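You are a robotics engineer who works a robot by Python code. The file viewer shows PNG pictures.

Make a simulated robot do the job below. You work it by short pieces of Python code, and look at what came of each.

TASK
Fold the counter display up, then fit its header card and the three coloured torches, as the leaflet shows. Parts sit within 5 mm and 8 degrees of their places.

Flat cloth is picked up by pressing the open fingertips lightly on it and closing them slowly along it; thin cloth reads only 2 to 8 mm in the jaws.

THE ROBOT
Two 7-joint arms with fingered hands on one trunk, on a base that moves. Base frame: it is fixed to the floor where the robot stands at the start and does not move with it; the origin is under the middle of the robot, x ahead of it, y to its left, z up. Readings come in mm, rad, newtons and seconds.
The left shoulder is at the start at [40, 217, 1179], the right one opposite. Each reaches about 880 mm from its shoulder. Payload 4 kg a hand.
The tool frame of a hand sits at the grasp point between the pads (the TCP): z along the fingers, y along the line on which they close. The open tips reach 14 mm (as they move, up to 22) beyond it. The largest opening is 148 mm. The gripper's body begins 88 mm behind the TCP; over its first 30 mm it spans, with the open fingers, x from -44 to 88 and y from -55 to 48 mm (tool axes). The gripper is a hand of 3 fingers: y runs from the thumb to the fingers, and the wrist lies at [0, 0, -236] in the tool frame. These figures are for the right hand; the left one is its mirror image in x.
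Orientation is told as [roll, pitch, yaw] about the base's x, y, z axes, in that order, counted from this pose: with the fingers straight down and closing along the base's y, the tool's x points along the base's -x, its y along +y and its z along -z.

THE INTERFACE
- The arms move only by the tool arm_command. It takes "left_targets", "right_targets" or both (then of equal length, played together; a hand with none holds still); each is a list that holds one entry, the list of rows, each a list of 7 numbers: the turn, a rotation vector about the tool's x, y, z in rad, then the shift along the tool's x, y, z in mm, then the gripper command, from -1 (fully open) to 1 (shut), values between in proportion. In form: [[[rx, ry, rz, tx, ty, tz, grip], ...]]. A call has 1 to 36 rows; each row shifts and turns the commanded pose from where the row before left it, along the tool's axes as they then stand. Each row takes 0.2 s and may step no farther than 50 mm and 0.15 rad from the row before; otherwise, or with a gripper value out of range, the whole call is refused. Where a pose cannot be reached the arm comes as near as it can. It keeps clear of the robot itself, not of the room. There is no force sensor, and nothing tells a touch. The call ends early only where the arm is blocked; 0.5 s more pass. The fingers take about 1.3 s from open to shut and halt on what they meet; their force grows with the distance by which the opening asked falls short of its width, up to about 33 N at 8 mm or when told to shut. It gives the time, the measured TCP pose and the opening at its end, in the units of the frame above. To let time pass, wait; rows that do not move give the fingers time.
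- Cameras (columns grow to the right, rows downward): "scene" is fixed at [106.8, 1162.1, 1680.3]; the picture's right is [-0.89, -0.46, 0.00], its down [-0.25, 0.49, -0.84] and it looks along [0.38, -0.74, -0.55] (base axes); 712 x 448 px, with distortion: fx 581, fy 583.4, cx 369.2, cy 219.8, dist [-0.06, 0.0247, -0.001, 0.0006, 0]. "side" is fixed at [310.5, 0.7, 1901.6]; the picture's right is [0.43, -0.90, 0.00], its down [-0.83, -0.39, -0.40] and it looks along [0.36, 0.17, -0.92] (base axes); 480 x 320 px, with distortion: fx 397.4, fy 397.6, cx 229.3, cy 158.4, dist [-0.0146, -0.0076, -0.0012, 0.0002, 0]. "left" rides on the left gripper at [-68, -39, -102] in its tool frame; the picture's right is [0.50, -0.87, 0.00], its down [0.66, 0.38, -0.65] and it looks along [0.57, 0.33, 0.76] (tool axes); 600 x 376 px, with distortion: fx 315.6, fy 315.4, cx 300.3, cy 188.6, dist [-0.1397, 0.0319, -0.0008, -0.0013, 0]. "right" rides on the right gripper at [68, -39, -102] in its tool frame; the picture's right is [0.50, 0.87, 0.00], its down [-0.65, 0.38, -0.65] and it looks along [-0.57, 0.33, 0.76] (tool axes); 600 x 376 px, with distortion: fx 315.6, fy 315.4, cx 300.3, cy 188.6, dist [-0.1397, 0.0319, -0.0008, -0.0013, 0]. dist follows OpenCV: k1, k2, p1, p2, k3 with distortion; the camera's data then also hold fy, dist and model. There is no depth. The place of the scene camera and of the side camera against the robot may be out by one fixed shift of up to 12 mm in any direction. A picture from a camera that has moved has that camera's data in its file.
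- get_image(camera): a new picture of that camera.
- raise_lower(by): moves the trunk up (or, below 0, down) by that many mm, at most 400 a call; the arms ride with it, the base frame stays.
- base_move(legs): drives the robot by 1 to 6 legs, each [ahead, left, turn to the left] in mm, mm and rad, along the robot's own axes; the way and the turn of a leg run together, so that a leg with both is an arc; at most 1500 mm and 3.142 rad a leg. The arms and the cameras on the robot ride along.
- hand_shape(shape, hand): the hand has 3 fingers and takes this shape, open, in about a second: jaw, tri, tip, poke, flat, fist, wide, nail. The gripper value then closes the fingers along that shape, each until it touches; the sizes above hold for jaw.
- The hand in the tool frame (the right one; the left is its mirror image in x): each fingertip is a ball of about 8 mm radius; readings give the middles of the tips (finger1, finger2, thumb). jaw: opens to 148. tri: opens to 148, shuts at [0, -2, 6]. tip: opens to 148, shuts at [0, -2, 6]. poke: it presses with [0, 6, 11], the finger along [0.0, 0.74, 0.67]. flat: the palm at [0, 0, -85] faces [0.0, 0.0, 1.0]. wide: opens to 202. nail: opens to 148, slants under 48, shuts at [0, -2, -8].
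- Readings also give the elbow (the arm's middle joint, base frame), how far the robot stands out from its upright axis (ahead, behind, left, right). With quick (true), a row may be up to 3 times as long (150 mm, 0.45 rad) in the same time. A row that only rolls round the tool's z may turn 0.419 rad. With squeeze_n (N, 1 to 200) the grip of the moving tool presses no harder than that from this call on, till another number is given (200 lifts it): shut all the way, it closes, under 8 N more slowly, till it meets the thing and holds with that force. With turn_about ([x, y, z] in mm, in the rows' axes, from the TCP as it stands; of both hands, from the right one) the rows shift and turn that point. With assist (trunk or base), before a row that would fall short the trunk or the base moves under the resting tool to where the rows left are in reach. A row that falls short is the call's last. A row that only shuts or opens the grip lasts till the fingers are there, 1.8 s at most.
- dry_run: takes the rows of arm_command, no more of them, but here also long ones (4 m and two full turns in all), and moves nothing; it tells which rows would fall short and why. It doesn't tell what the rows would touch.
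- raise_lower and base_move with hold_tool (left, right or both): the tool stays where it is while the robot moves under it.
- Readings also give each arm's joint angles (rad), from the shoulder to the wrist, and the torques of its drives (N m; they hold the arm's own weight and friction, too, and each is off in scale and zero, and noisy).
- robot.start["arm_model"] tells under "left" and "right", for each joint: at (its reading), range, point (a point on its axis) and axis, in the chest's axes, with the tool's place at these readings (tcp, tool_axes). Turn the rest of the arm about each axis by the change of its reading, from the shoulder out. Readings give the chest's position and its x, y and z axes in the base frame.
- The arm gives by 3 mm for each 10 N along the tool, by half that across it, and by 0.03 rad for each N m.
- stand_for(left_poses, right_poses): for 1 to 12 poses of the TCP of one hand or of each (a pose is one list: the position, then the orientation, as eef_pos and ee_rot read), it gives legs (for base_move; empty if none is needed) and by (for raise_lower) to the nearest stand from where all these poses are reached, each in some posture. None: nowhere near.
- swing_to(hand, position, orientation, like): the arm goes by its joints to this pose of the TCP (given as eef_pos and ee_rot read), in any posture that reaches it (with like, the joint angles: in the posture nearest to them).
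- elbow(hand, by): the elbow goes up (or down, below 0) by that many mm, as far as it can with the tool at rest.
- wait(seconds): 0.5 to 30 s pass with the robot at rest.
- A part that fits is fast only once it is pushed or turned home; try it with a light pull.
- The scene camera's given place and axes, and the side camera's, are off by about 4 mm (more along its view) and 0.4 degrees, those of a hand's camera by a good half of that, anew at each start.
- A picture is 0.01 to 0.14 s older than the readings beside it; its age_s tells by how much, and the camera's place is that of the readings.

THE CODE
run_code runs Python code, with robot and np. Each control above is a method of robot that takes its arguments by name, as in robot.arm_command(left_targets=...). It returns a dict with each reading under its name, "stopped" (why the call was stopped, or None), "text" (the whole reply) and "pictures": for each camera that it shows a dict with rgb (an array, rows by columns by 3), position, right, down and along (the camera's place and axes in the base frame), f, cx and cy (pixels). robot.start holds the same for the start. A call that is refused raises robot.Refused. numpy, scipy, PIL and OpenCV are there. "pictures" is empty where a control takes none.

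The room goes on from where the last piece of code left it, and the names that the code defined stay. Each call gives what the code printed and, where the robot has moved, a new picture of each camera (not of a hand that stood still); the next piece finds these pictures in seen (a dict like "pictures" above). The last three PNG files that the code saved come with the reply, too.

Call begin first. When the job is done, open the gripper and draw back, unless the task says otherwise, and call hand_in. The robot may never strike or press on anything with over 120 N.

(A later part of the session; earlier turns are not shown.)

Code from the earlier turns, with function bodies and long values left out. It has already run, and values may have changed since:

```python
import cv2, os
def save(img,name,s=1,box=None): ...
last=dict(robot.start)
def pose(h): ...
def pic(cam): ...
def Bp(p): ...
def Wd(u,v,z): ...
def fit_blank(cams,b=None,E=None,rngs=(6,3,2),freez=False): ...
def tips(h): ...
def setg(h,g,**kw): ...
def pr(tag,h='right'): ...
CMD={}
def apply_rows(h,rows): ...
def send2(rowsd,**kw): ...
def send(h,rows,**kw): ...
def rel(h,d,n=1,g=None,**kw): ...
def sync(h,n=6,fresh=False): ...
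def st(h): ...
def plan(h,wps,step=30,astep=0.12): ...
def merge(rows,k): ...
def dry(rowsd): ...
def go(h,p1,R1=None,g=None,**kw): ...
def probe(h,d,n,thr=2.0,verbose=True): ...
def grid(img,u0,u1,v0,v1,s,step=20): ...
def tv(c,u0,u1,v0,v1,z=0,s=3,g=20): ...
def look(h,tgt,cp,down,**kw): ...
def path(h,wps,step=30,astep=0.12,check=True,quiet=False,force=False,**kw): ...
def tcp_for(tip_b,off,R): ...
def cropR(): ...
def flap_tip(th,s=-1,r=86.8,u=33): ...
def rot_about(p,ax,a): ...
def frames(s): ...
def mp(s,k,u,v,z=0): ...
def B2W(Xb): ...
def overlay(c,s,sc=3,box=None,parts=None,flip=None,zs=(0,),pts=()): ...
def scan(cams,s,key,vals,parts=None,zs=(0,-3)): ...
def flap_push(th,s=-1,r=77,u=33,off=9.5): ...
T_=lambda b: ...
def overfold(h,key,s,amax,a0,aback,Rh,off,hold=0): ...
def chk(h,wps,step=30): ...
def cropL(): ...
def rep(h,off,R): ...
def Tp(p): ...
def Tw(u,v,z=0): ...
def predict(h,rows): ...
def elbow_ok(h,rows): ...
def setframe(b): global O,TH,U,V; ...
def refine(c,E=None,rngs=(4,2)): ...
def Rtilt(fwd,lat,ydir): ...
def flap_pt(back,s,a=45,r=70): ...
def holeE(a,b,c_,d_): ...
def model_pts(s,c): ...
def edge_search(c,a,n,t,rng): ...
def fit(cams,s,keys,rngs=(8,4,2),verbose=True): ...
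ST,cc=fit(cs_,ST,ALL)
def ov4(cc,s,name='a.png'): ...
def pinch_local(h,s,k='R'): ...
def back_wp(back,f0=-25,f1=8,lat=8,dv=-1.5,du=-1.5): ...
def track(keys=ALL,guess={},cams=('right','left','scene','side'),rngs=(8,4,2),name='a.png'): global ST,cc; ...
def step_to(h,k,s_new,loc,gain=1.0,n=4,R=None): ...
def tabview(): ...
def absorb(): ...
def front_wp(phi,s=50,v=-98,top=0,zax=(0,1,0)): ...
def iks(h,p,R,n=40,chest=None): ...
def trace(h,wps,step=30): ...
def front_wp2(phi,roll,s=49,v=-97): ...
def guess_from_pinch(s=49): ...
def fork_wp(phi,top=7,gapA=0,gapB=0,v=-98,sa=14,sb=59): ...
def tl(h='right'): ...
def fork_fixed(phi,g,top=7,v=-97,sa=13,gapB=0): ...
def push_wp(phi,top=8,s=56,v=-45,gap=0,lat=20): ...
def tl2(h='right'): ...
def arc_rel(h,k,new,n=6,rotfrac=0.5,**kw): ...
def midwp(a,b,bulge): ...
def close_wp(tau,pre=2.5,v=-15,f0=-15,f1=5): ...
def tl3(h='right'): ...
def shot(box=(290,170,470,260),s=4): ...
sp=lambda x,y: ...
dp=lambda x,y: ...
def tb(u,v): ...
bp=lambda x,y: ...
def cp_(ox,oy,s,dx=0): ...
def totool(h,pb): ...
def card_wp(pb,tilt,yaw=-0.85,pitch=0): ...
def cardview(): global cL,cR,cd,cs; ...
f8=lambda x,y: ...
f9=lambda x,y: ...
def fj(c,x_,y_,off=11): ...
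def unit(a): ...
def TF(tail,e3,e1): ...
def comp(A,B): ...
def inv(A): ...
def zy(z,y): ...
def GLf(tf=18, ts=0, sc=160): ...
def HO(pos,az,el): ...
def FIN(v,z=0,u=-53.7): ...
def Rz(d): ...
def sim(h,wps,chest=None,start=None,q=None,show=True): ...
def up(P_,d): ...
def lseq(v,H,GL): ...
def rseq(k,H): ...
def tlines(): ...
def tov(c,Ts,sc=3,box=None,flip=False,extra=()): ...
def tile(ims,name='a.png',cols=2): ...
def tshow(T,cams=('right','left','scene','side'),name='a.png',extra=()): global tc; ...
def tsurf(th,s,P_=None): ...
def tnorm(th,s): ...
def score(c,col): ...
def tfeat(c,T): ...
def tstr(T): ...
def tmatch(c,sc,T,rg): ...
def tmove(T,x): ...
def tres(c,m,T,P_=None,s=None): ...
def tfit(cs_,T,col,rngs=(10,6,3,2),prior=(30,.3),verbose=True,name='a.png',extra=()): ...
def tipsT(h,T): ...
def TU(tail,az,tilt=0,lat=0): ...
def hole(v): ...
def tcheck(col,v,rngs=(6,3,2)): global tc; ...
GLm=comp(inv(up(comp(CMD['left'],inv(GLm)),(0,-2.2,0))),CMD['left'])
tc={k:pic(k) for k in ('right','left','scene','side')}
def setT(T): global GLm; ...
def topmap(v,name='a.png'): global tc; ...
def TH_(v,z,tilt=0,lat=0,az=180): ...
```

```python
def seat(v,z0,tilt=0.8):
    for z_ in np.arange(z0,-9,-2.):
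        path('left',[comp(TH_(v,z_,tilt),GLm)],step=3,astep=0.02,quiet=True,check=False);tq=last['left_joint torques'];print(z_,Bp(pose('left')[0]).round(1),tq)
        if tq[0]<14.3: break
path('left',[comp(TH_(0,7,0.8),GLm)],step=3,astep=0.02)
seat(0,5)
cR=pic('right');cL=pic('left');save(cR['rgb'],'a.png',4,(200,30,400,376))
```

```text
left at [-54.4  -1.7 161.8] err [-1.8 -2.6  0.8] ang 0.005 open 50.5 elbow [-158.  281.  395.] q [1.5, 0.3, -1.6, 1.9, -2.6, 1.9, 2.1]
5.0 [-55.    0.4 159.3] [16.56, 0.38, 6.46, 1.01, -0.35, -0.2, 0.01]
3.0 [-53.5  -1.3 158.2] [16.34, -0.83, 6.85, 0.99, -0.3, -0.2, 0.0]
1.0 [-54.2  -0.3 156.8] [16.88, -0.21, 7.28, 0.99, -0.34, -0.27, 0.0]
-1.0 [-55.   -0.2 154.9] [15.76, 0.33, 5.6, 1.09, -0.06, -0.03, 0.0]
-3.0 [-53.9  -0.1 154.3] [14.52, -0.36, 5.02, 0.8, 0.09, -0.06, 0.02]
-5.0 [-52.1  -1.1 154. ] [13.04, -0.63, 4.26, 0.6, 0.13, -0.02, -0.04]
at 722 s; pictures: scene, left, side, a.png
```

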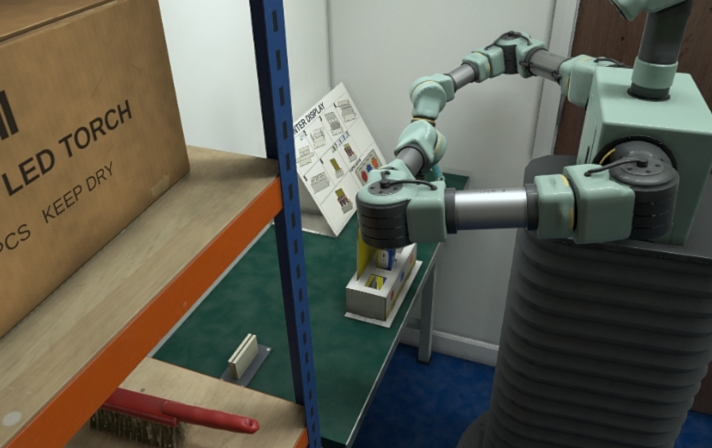

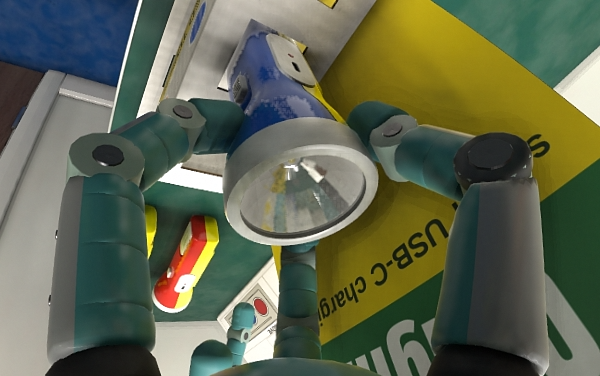

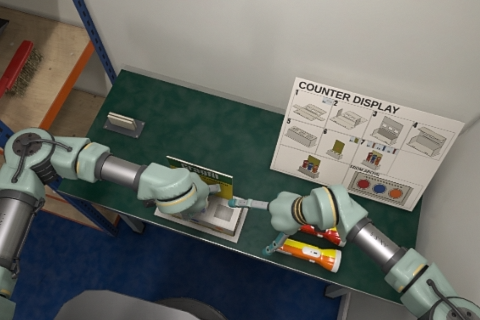

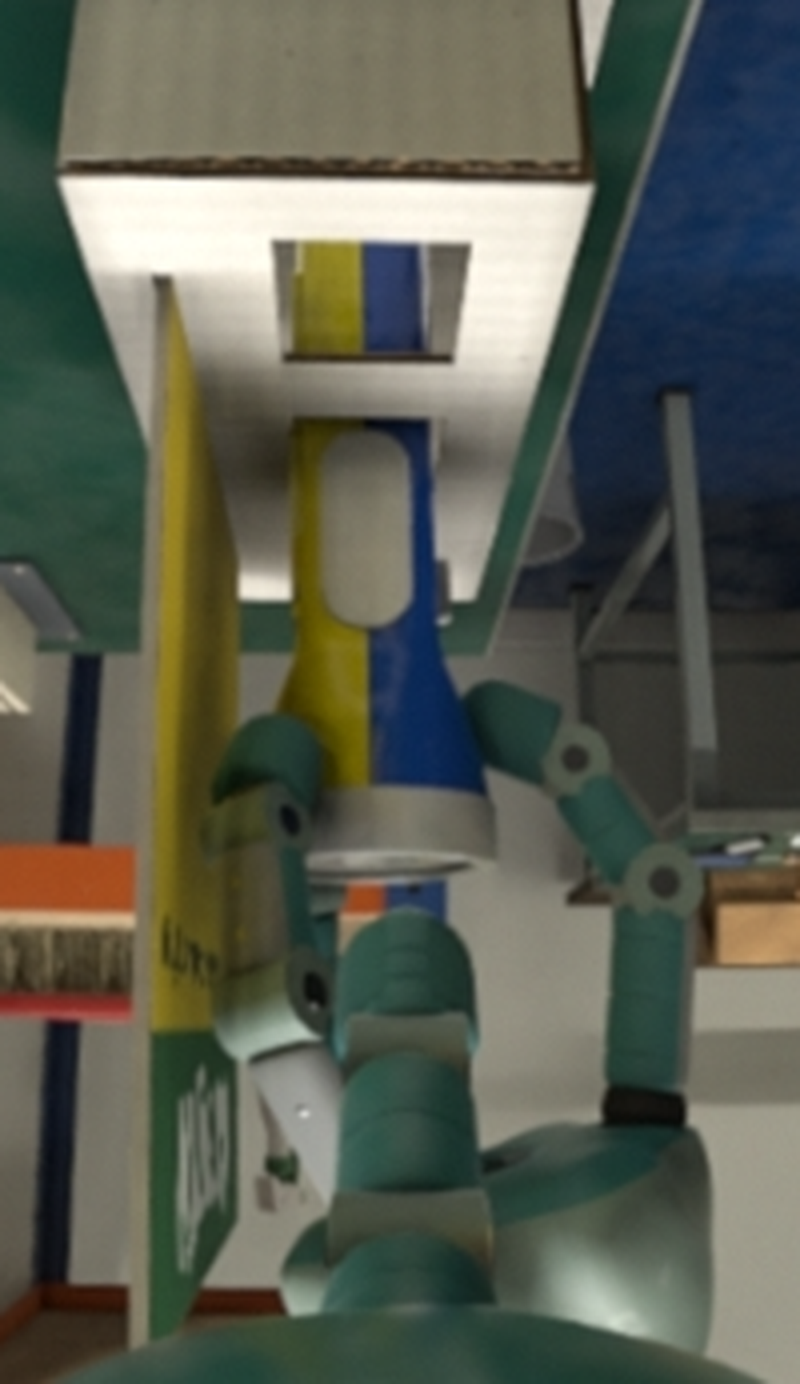

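```python
def release(v,du=-2.5,dv=0):
    path('left',[comp(TH_(v,-0.5,0.8),GLm)],step=3,quiet=True,check=False)
    setg('left',0.29);print(last['left_fingertips'])
    rel('left',(du,dv,0),2,g=0.19);setg('left',0.19);print(last['left_fingertips'])
    c1=pic('right');l1=pic('left')
    rel('left',(-1.5,0,14),4);c2=pic('right');l2=pic('left')
    rel('left',(-4,0,14),3);rel('left',(-25,0,30),4);c3=pic('right');l3=pic('left')
    tile([cv2.resize(c['rgb'][30:376,200:400],None,fx=3,fy=3,interpolation=cv2.INTER_CUBIC) for c in (c1,c2,c3)],'a.png',3)
    tile([l['rgb'] for l in (l1,l2,l3)],'b.png',3)
release(0)
```

```text
[[-28.8, 17.1, 5.0], [28.6, 15.6, 4.7], [-0.2, -33.1, 5.3]]
[[-30.4, 17.3, 4.8], [30.4, 18.0, 5.1], [0.0, -35.7, 5.4]]
at 729 s; pictures: scene, left, side, a.png, b.png
```

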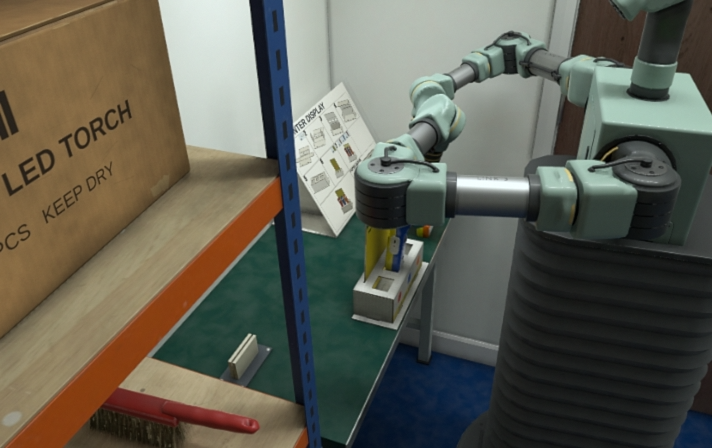

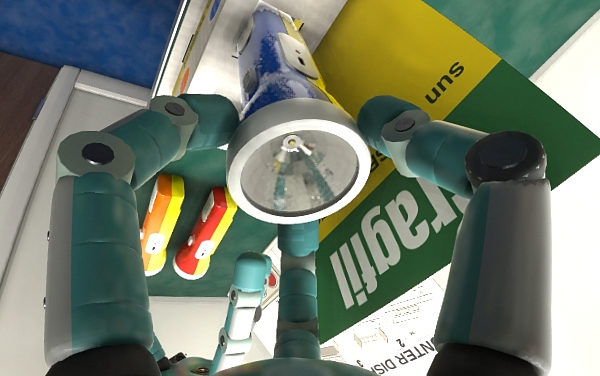

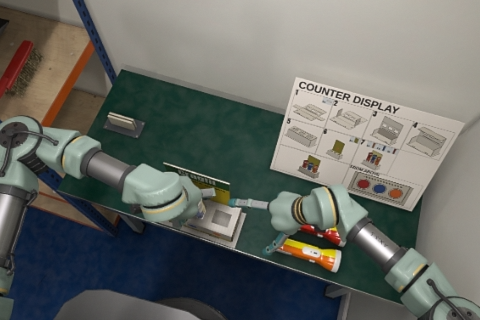

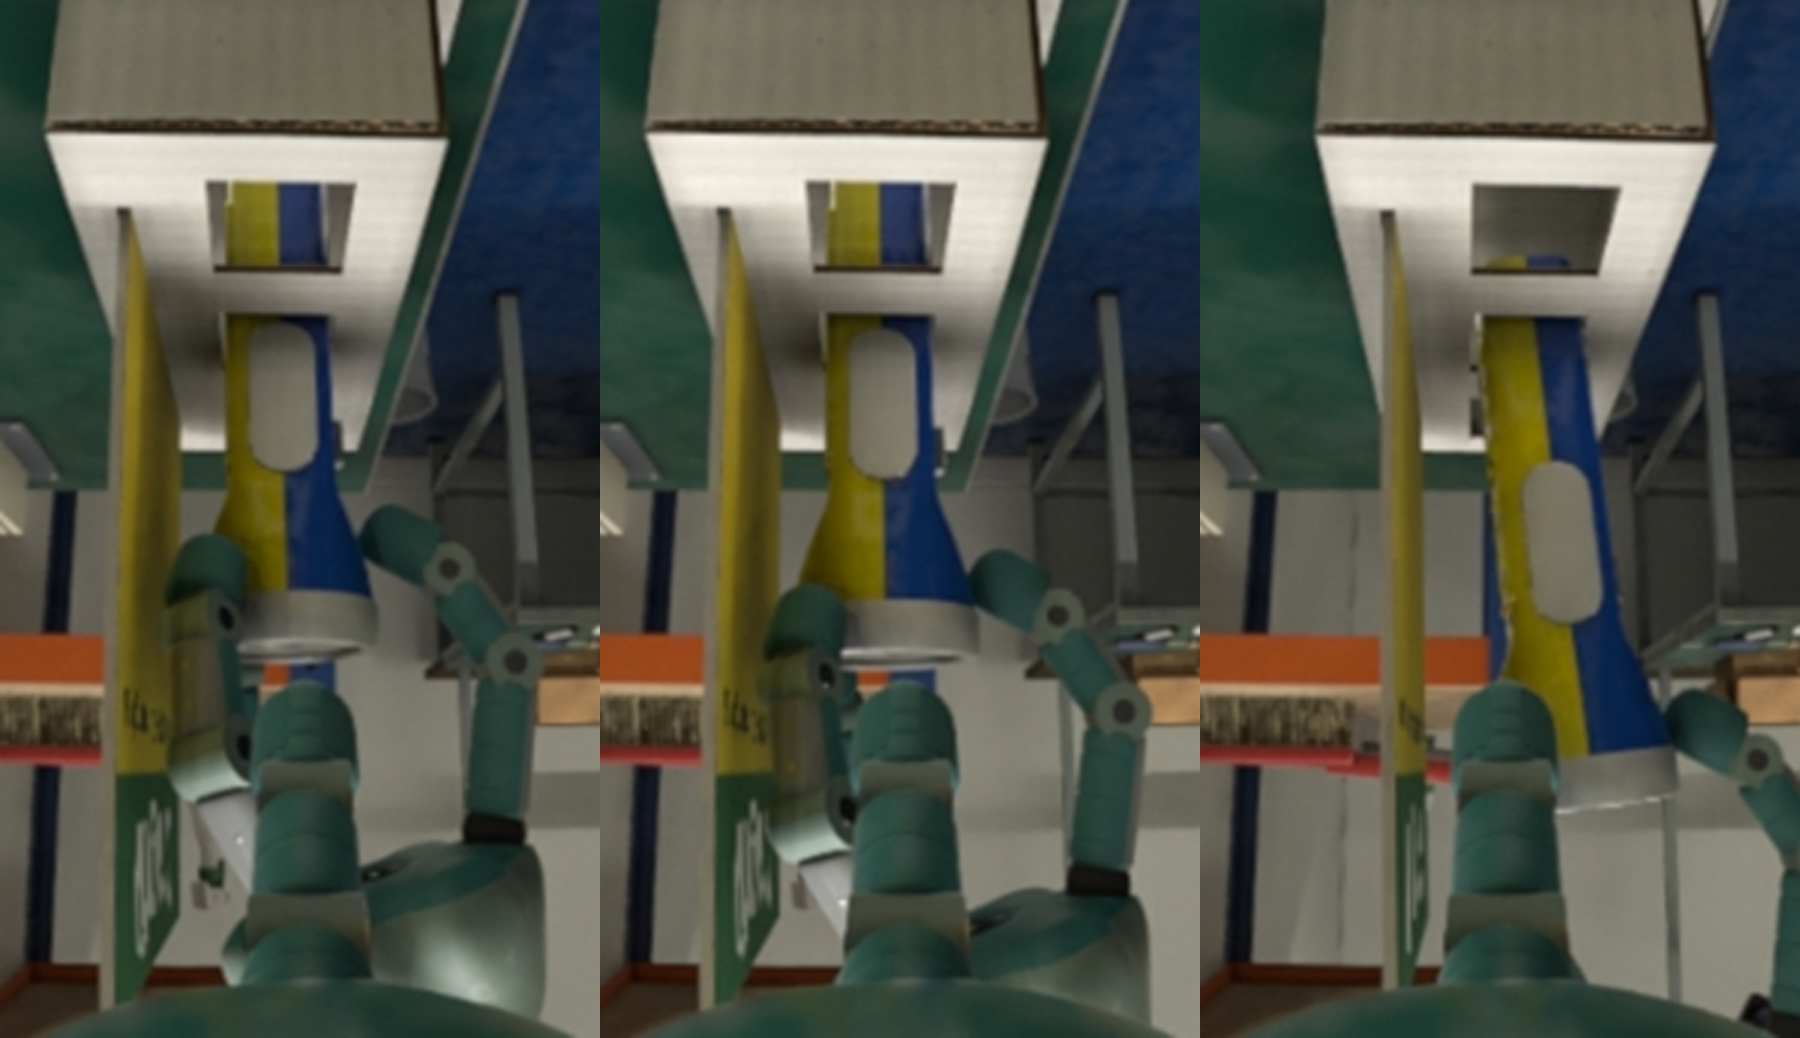

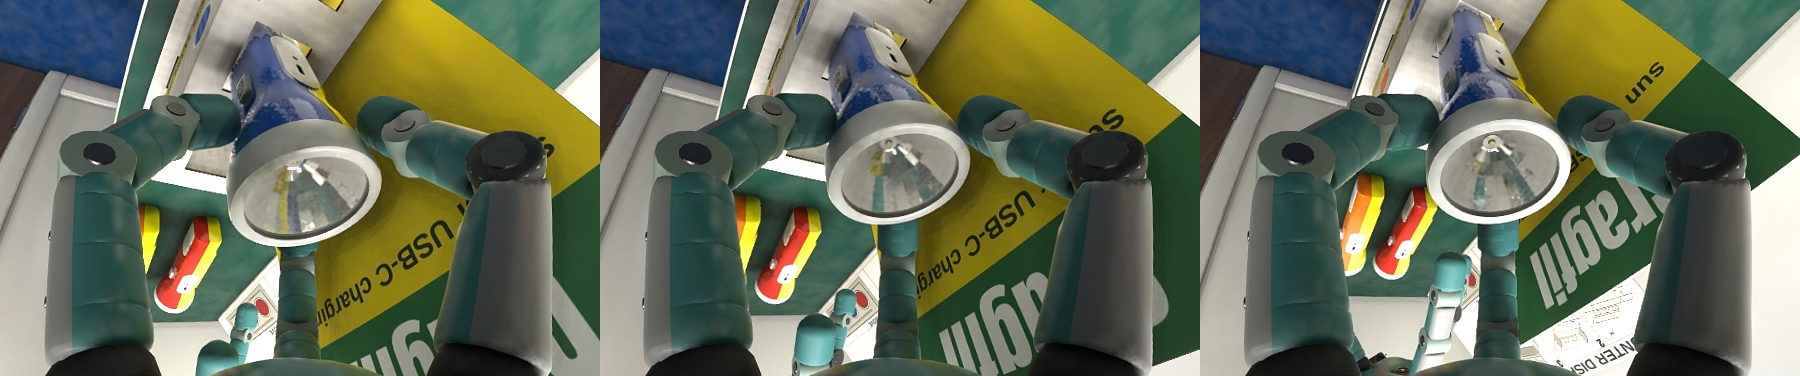

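```python
print(last['left_opening'],last['left_fingertips'])
setg('left',0.4);print(last['left_opening'],last['left_fingertips']);st('left')
track(['du','dv','yaw'],guess=dict(du=-17,dv=0,yaw=1),rngs=(12,8,4,2));print(ST)
T_=TU((-72,0,45),180,6)
tc={k:pic(k) for k in ('right','left','scene','side')}
Tb=tfit(list(tc.values()),T_,'blue',rngs=(12,8,4,2),prior=(10,.1),name='b.png')
```

```text
58.5 [[-30.4, 18.1, 4.9], [29.9, 17.6, 4.9], [0.3, -34.3, 5.1]]
54.4 [[-28.5, 17.2, 4.6], [28.2, 17.2, 5.1], [-0.5, -33.2, 4.1]]
left at [-84.7   1.1 211. ] err [ 0.9  0.2 -0.5] ang 0.002 open 54.4 elbow [-156.  282.  434.] q [1.6, 0.3, -1.6, 2.1, -2.5, 2.0, 2.1]
{'du': -17.6, 'dv': 0.8, 'yaw': 0.4}
{'right': ['base:0/13', 'top:81/91', 'R:37/39'], 'left': ['base:28/29', 'top:10/14', 'front:1/1'], 'scene': ['base:106/106', 'top:115/130', 'front:27/28', 'L:2/2'], 'side': ['base:41/95', 'top:43/48', 'front:6/6']}
{'back': 90.03881189826477, 'top': 89.88822040033897, 'front': 90.22835143874788, 'L': 91.3, 'R': 89.87423801145455, 'du': -17.555003519065913, 'dv': 0.7698655655761, 'yaw': 0.41935968568275817}
n [56, 40, 37, 6] med res 0.49 tail [-70.7   3.1  45.6] head [-86.7   1.4 217.3] e1 [-1.   -0.   -0.09]
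at 730 s; pictures: scene, left, side, a.png, b.png
```

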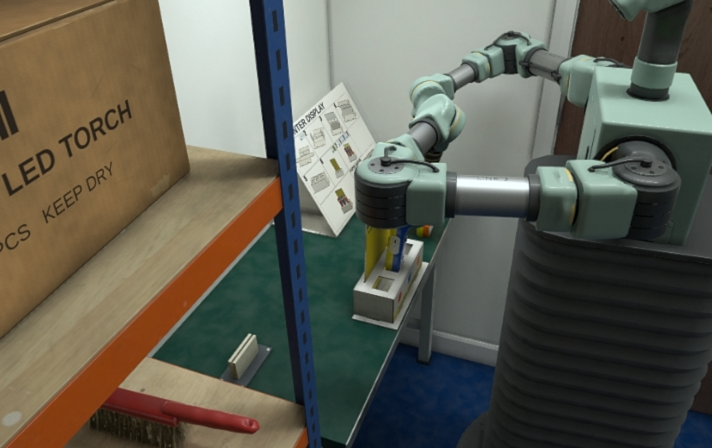

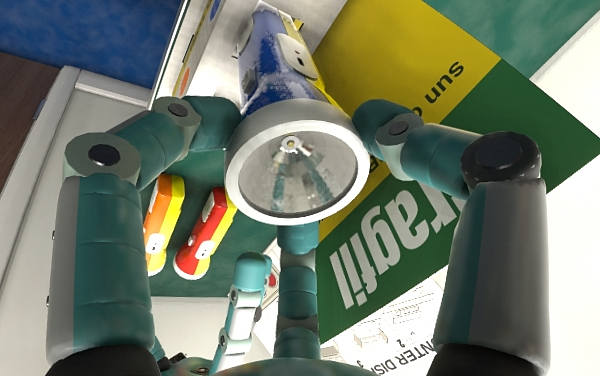

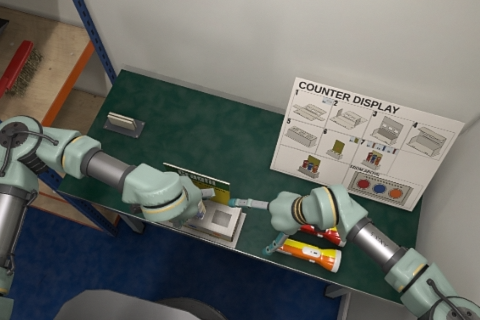

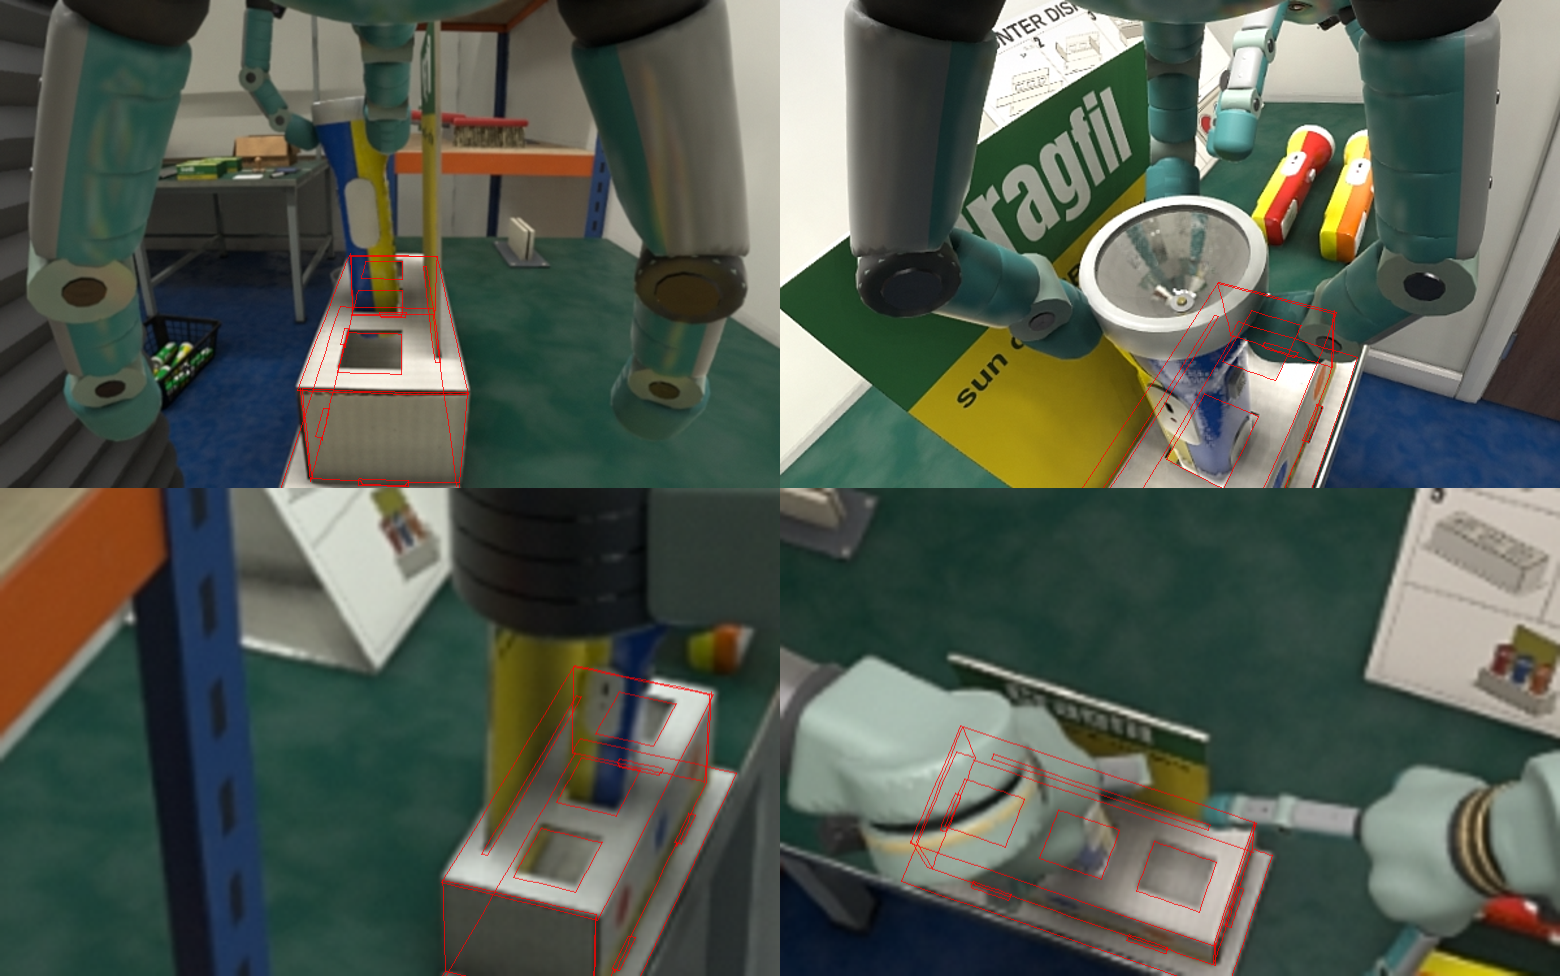

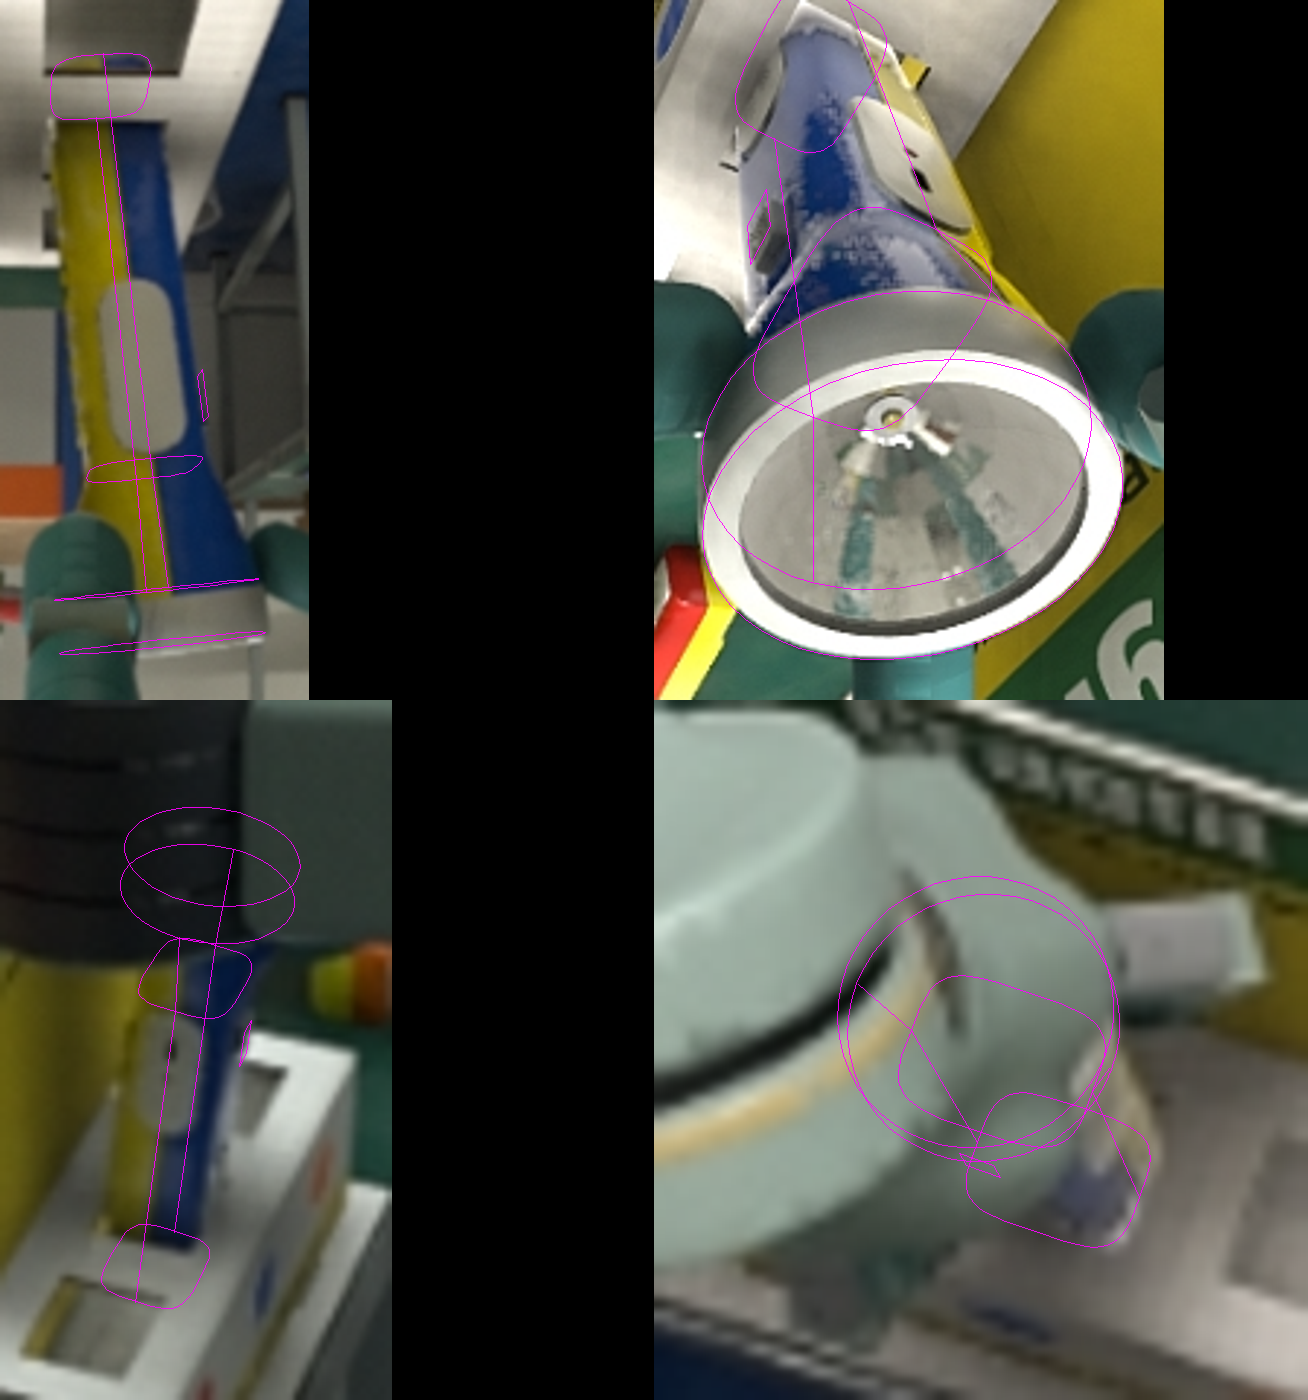

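```python
setg('left',1)
setT(TU((-70.5,1.3,45.6),180,5.3))
absorb()
path('left',[comp(TH_(0,42,3),GLm),comp(TH_(0,36,1.5),GLm)],step=2,astep=0.015);print(last['left_joint torques'],last['left_fingertips'])
track(['du','dv','yaw'],rngs=(4,2),name=None)
topmap(0,'b.png')
Tb=tfit(list(tc.values()),comp(CMD['left'],inv(GLm)),'blue',rngs=(6,3,2),prior=(3,.05))
```

```text
frame: table coords [-17.  -22.8   0. ] yaw -0.43
left at [-56.4  -1.4 202.3] err [ 0.6 -1.  -0.2] ang 0.006 open 54.4 elbow [-136.  280.  426.] q [1.5, 0.3, -1.6, 2.0, -2.5, 2.0, 2.1]
[16.5, 0.21, 6.95, 0.02, -0.16, -0.21, 0.02] [[-28.5, 17.2, 4.6], [28.2, 17.2, 5.1], [-0.5, -33.2, 4.1]]
{'du': -2.1, 'dv': -0.1, 'yaw': 0.1}
{'right': ['base:0/13', 'top:82/92', 'R:39/42'], 'left': ['base:20/20', 'top:11/14'], 'scene': ['base:106/106', 'top:120/132', 'front:27/28', 'L:7/7'], 'side': ['base:100/103', 'top:37/62', 'front:8/16']}
n [59, 35, 43, 6] med res 0.51 tail [-53.1   0.4  37. ] head [-58.6   0.9 209.5] e1 [-1.    0.   -0.03]
at 732 s; pictures: scene, left, side, b.png, a.png
```

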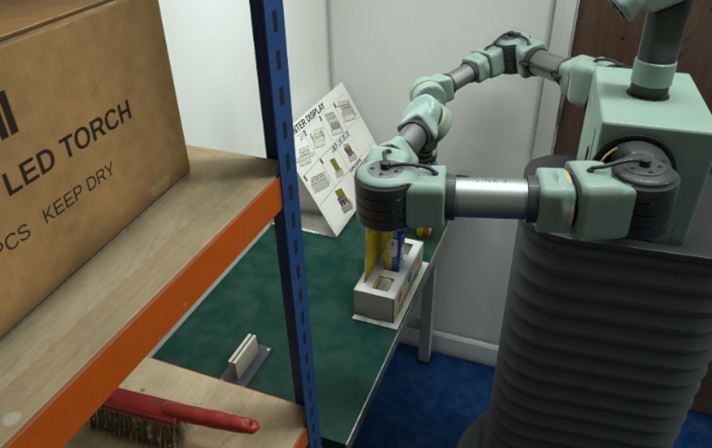

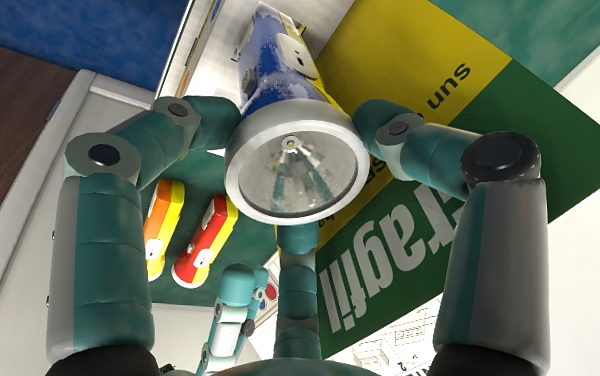

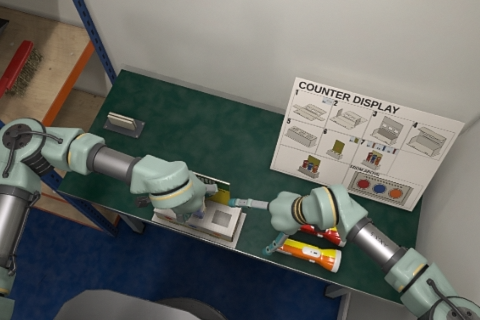

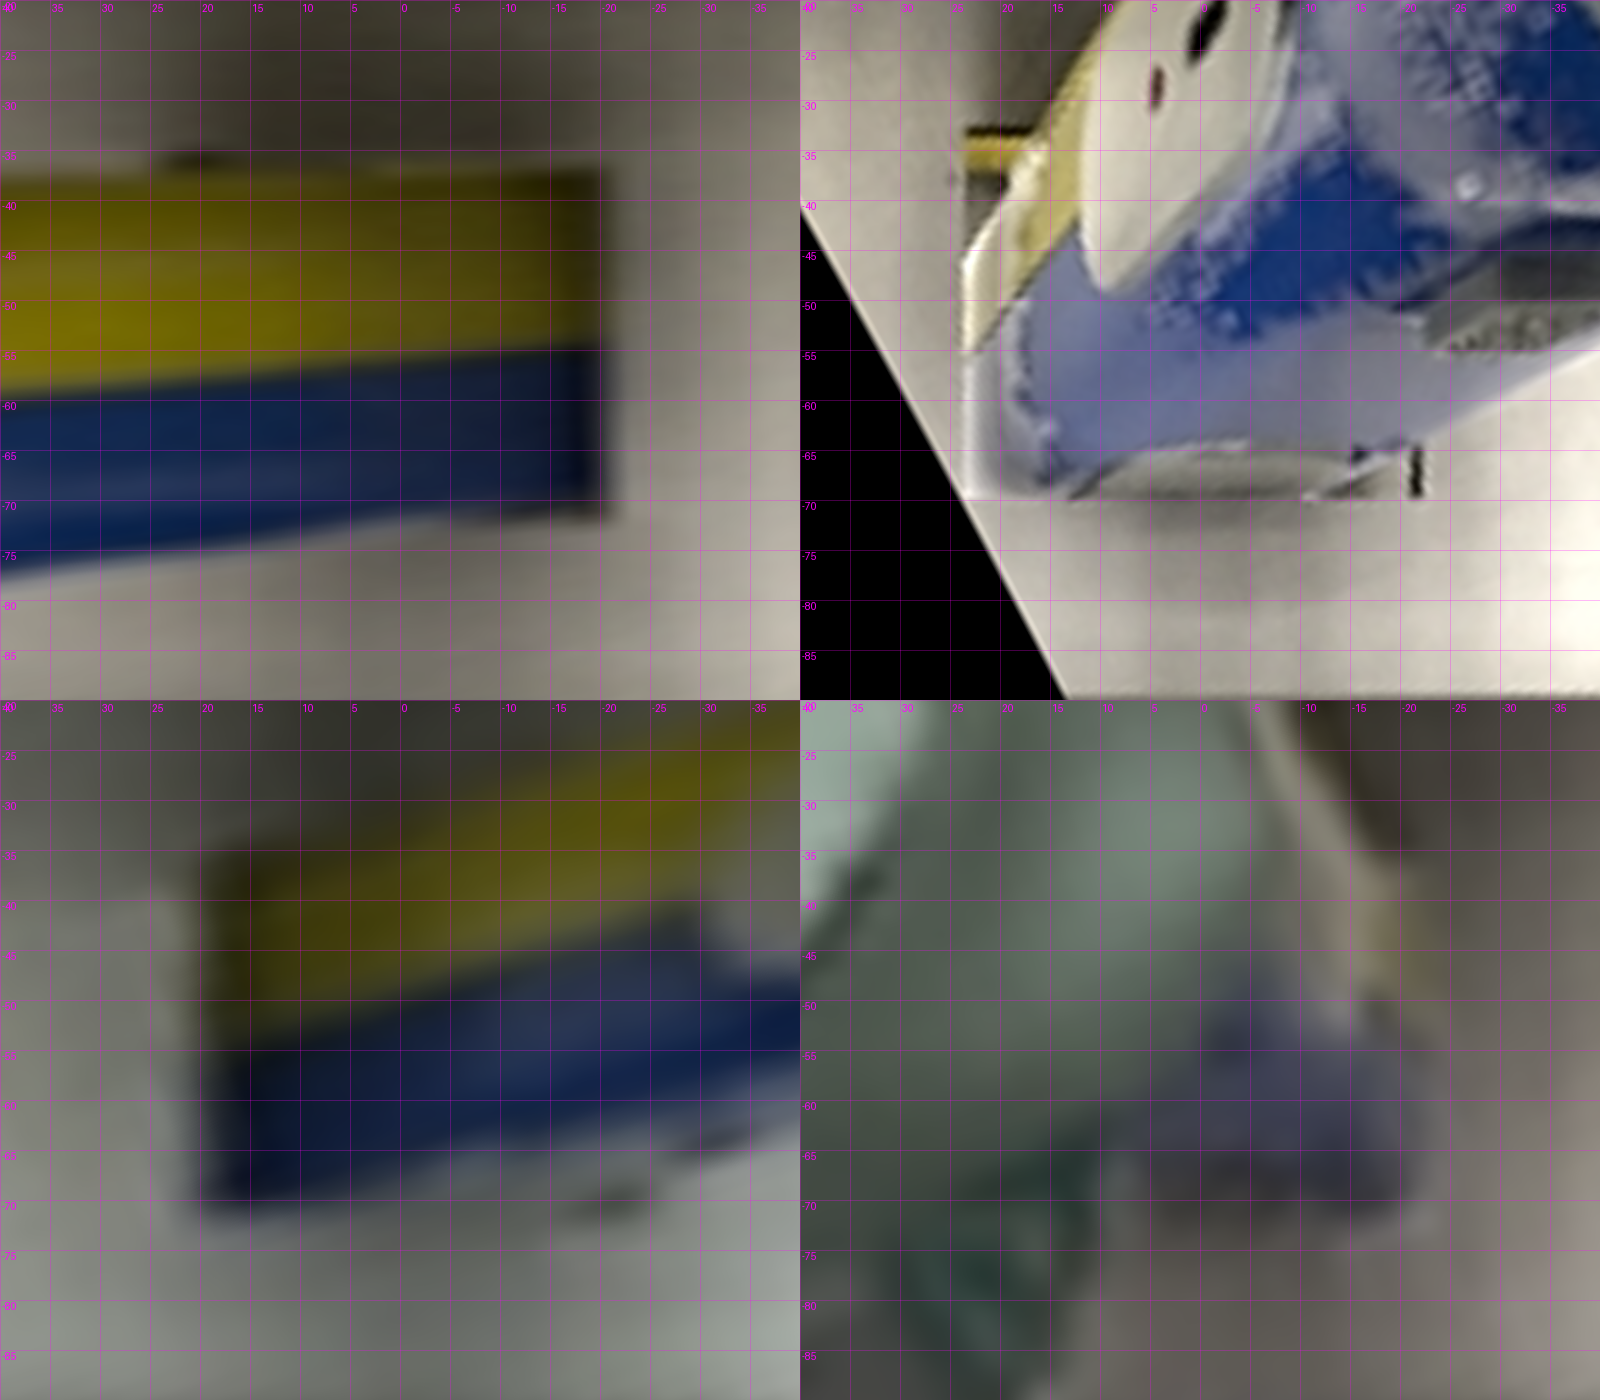

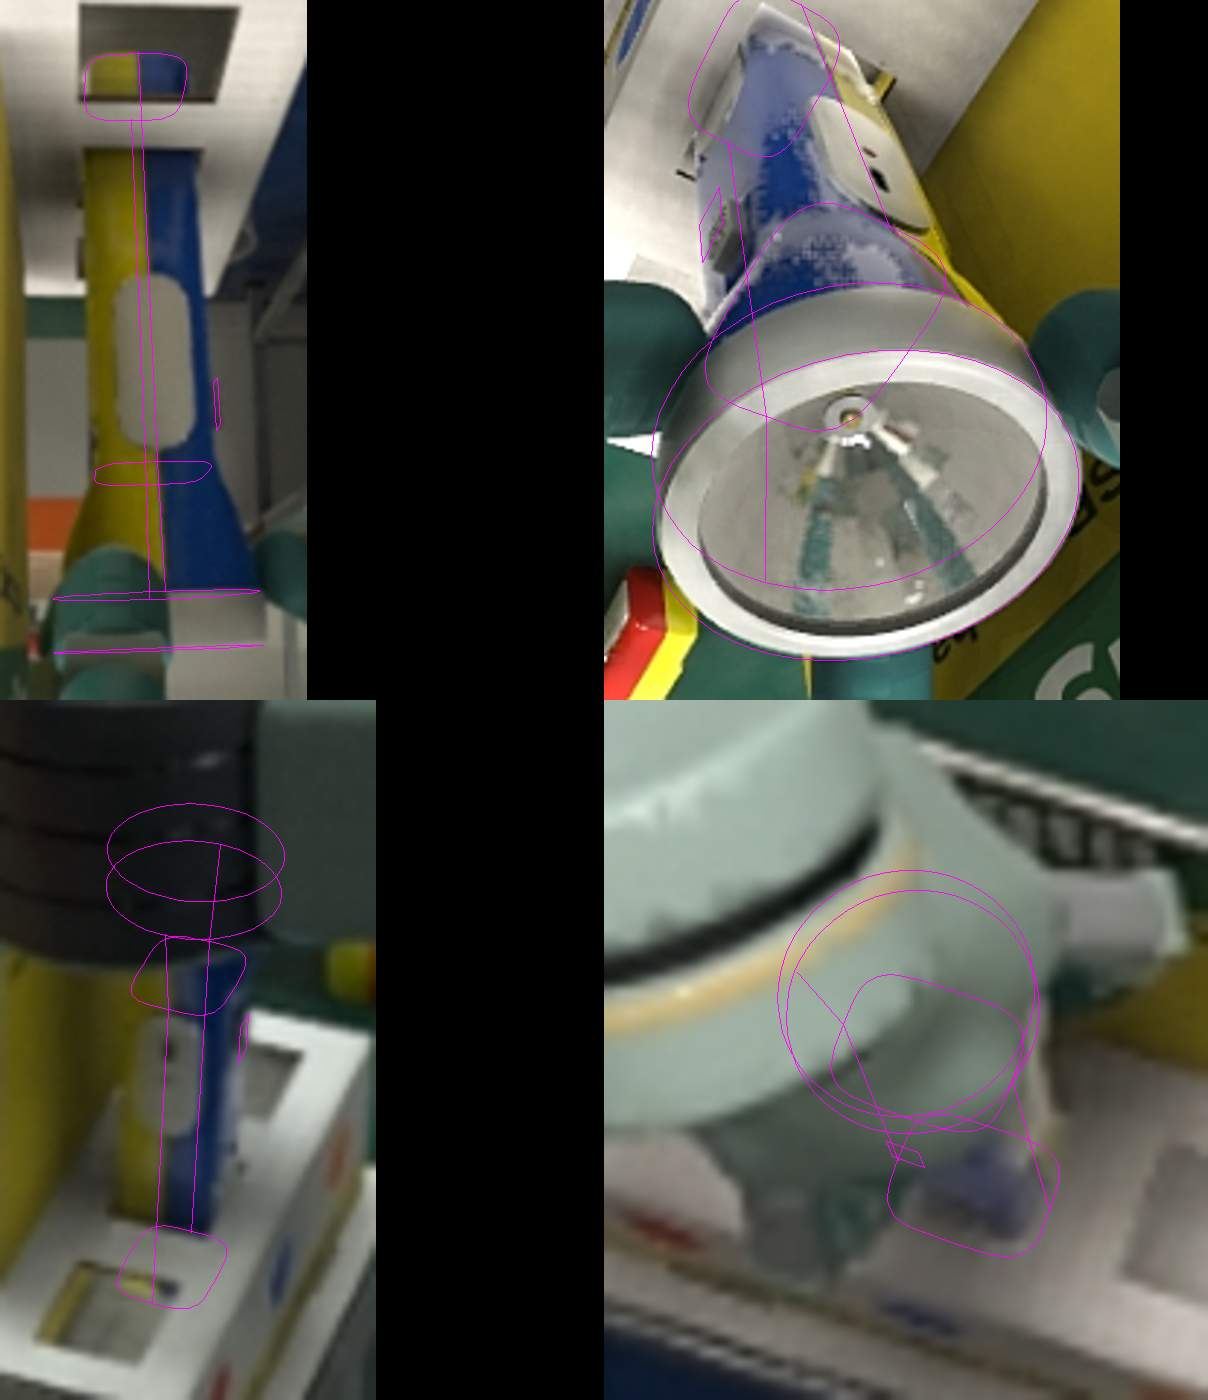

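```python
ST.update(du=0,dv=0,yaw=0)
cR=tc['right'];cs=tc['scene'];cL=tc['left']
tile([overlay(cR,ST,5,(210,0,400,150)),overlay(cs,ST,8,(335,240,445,340)),cv2.resize(cR['rgb'][0:150,210:400][::-1,::-1],None,fx=5,fy=5,interpolation=cv2.INTER_CUBIC),cv2.resize(cs['rgb'][240:340,335:445],None,fx=8,fy=8,interpolation=cv2.INTER_CUBIC)])
```

```text
at 732 s; pictures: a.png
```

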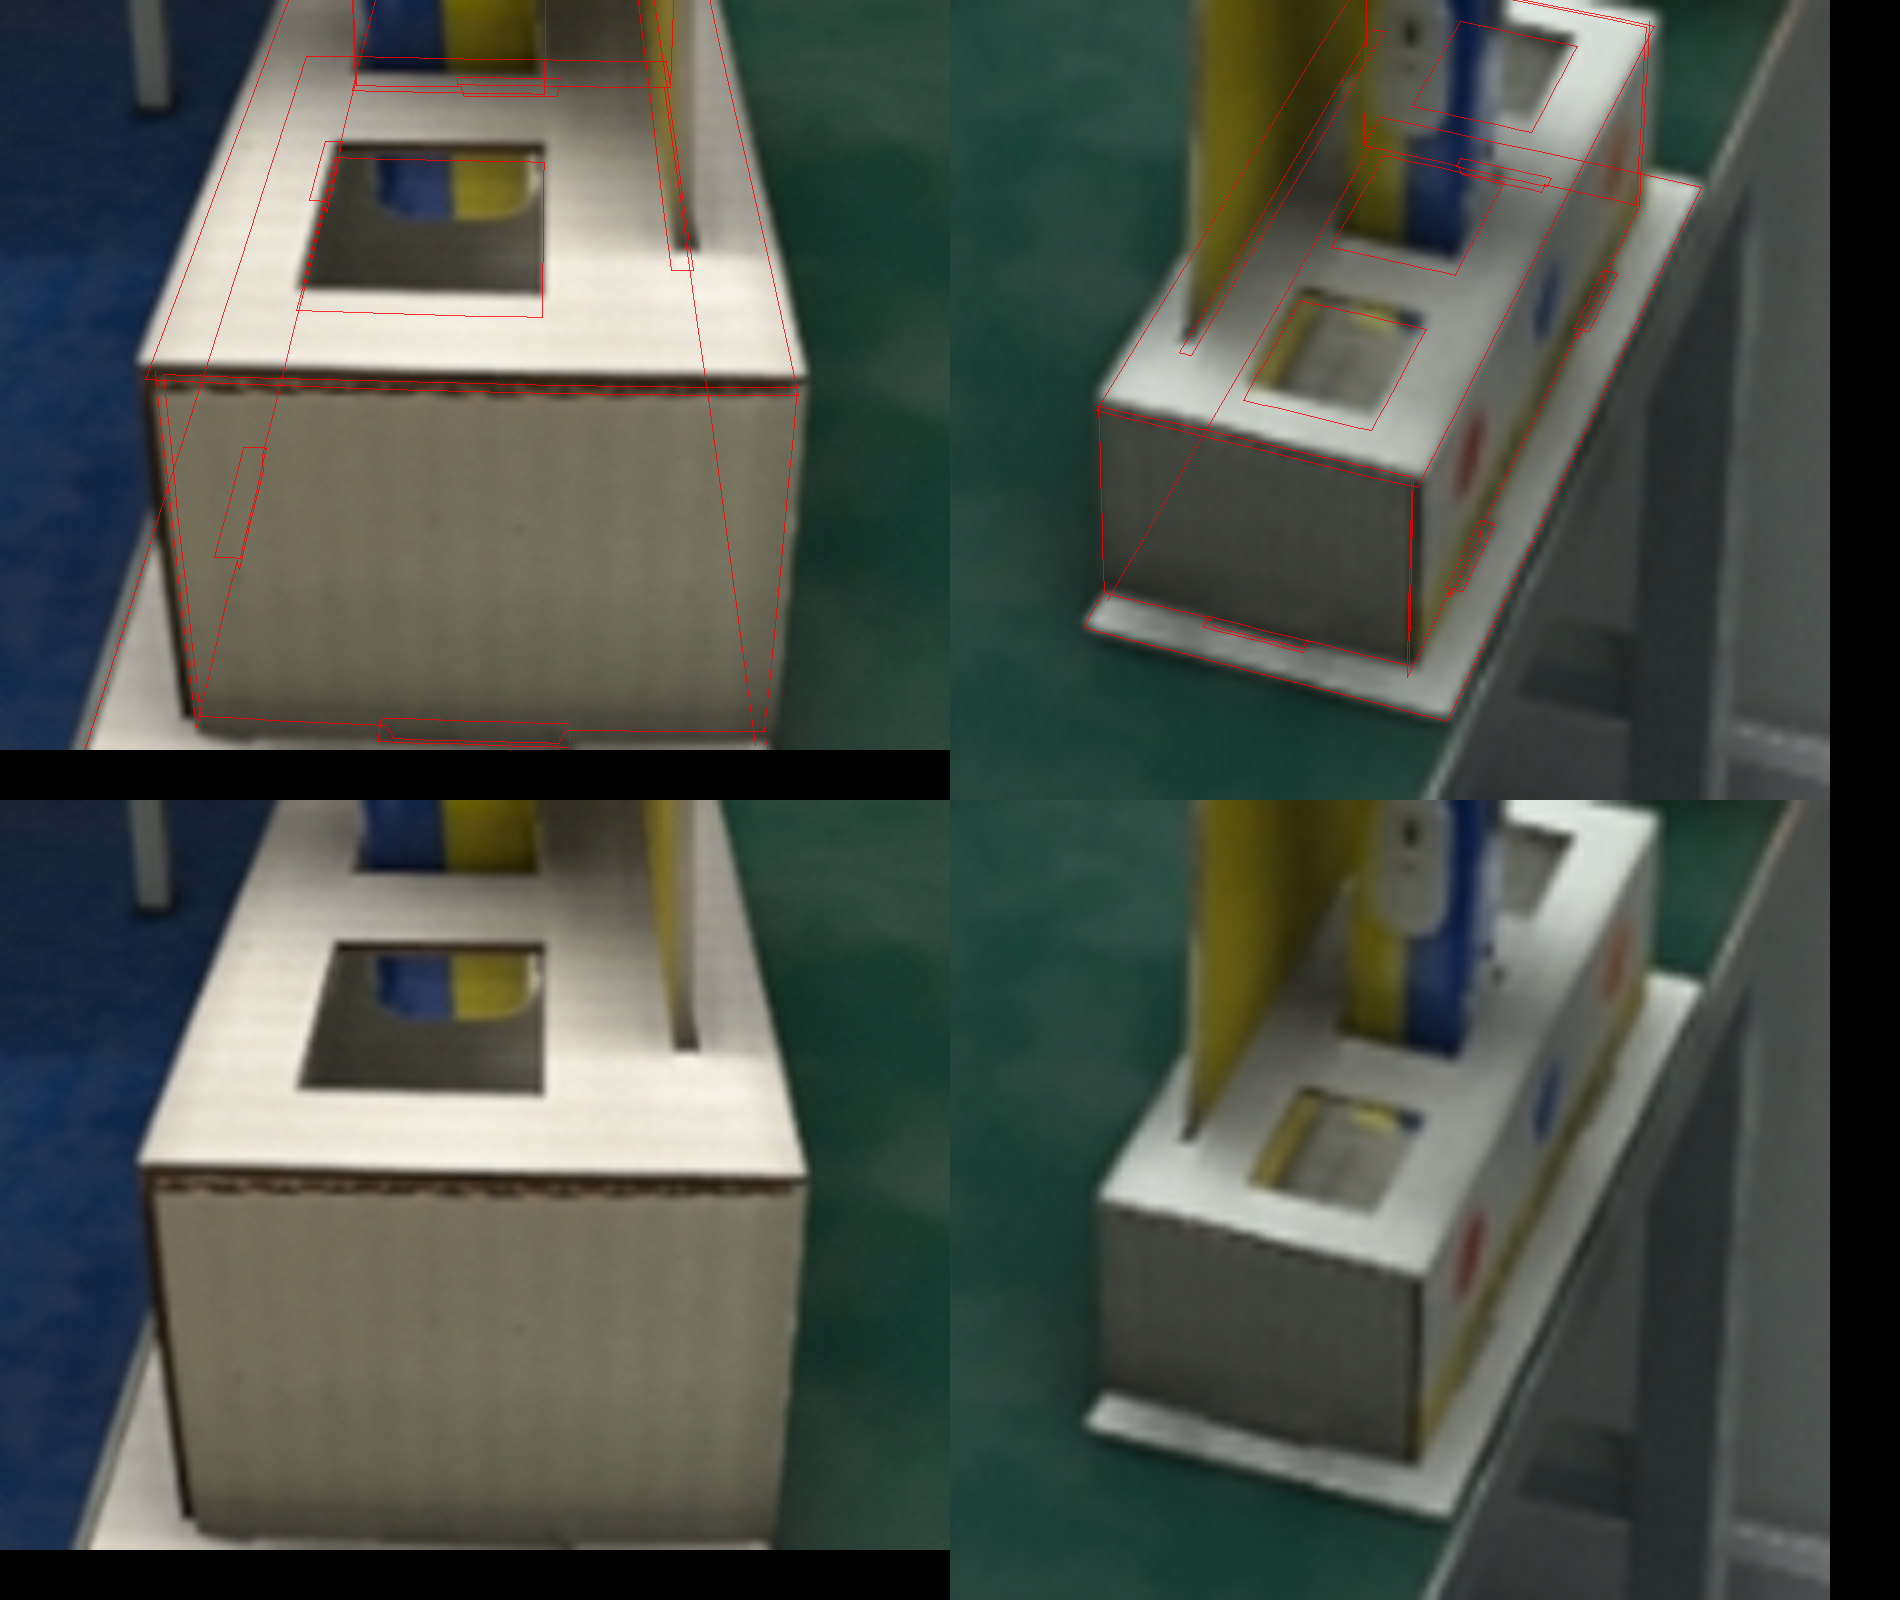

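```python
for w in [(24,1),(8,0.8)]:
    path('left',[comp(TH_(0,*w),GLm)],step=3,astep=0.02);print(last['left_joint torques'])
def seat(v,z0,tilt=0.8,thr=15.3):
    for z_ in np.arange(z0,-9,-2.):
        path('left',[comp(TH_(v,z_,tilt),GLm)],step=3,astep=0.02,quiet=True,check=False);tq=last['left_joint torques'];print(z_,Bp(pose('left')[0]).round(1),tq)
        if tq[0]<thr: return z_
z_=seat(0,5)
rel('left',(0,0,2))
setg('left',0.25);print(last['left_fingertips'])
rel('left',(-3.5,0,0),2,g=0.04);setg('left',0.04);print(last['left_opening'],last['left_fingertips'])
c1=pic('right');l1=pic('left')
tile([cv2.resize(c1['rgb'][30:376,200:420],None,fx=3,fy=3,interpolation=cv2.INTER_CUBIC),cv2.resize(l1['rgb'][0:346,150:450],None,fx=3,fy=3,interpolation=cv2.INTER_CUBIC)])
```

```text
left at [-55.7  -1.7 188.4] err [-0.1 -1.3 -2.1] ang 0.006 open 54.4 elbow [-139.  278.  420.] q [1.5, 0.3, -1.6, 1.9, -2.5, 1.9, 2.0]
[16.43, 0.39, 6.84, 0.77, -0.33, -0.14, 0.05]
left at [-55.5  -0.2 175.3] err [-0.5  0.2  0.7] ang 0.005 open 54.4 elbow [-139.  283.  412.] q [1.5, 0.3, -1.6, 1.9, -2.5, 1.9, 2.1]
[16.14, 0.4, 6.07, 0.73, -0.29, -0.22, 0.02]
5.0 [-54.2  -0.1 171.8] [16.44, -0.73, 6.81, 0.05, -0.32, -0.16, 0.04]
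3.0 [-55.   -0.1 169.5] [16.68, 0.13, 6.75, 0.89, -0.28, -0.21, 0.05]
1.0 [-54.2  -0.6 166.8] [16.92, 0.12, 7.12, 0.05, -0.34, -0.17, 0.04]
-1.0 [-54.5  -1.1 164.6] [15.51, -0.77, 5.74, 0.44, -0.17, -0.19, 0.0]
-3.0 [-54.4  -0.8 165.1] [15.23, -1.12, 5.33, 0.84, 0.02, -0.11, -0.01]
[[-30.7, 18.5, 5.8], [29.3, 17.9, 4.7], [-0.8, -35.1, 5.7]]
71.3 [[-37.3, 21.1, 5.1], [37.6, 22.2, 6.1], [0.4, -44.2, 5.6]]
at 741 s; pictures: scene, left, side, a.png
```

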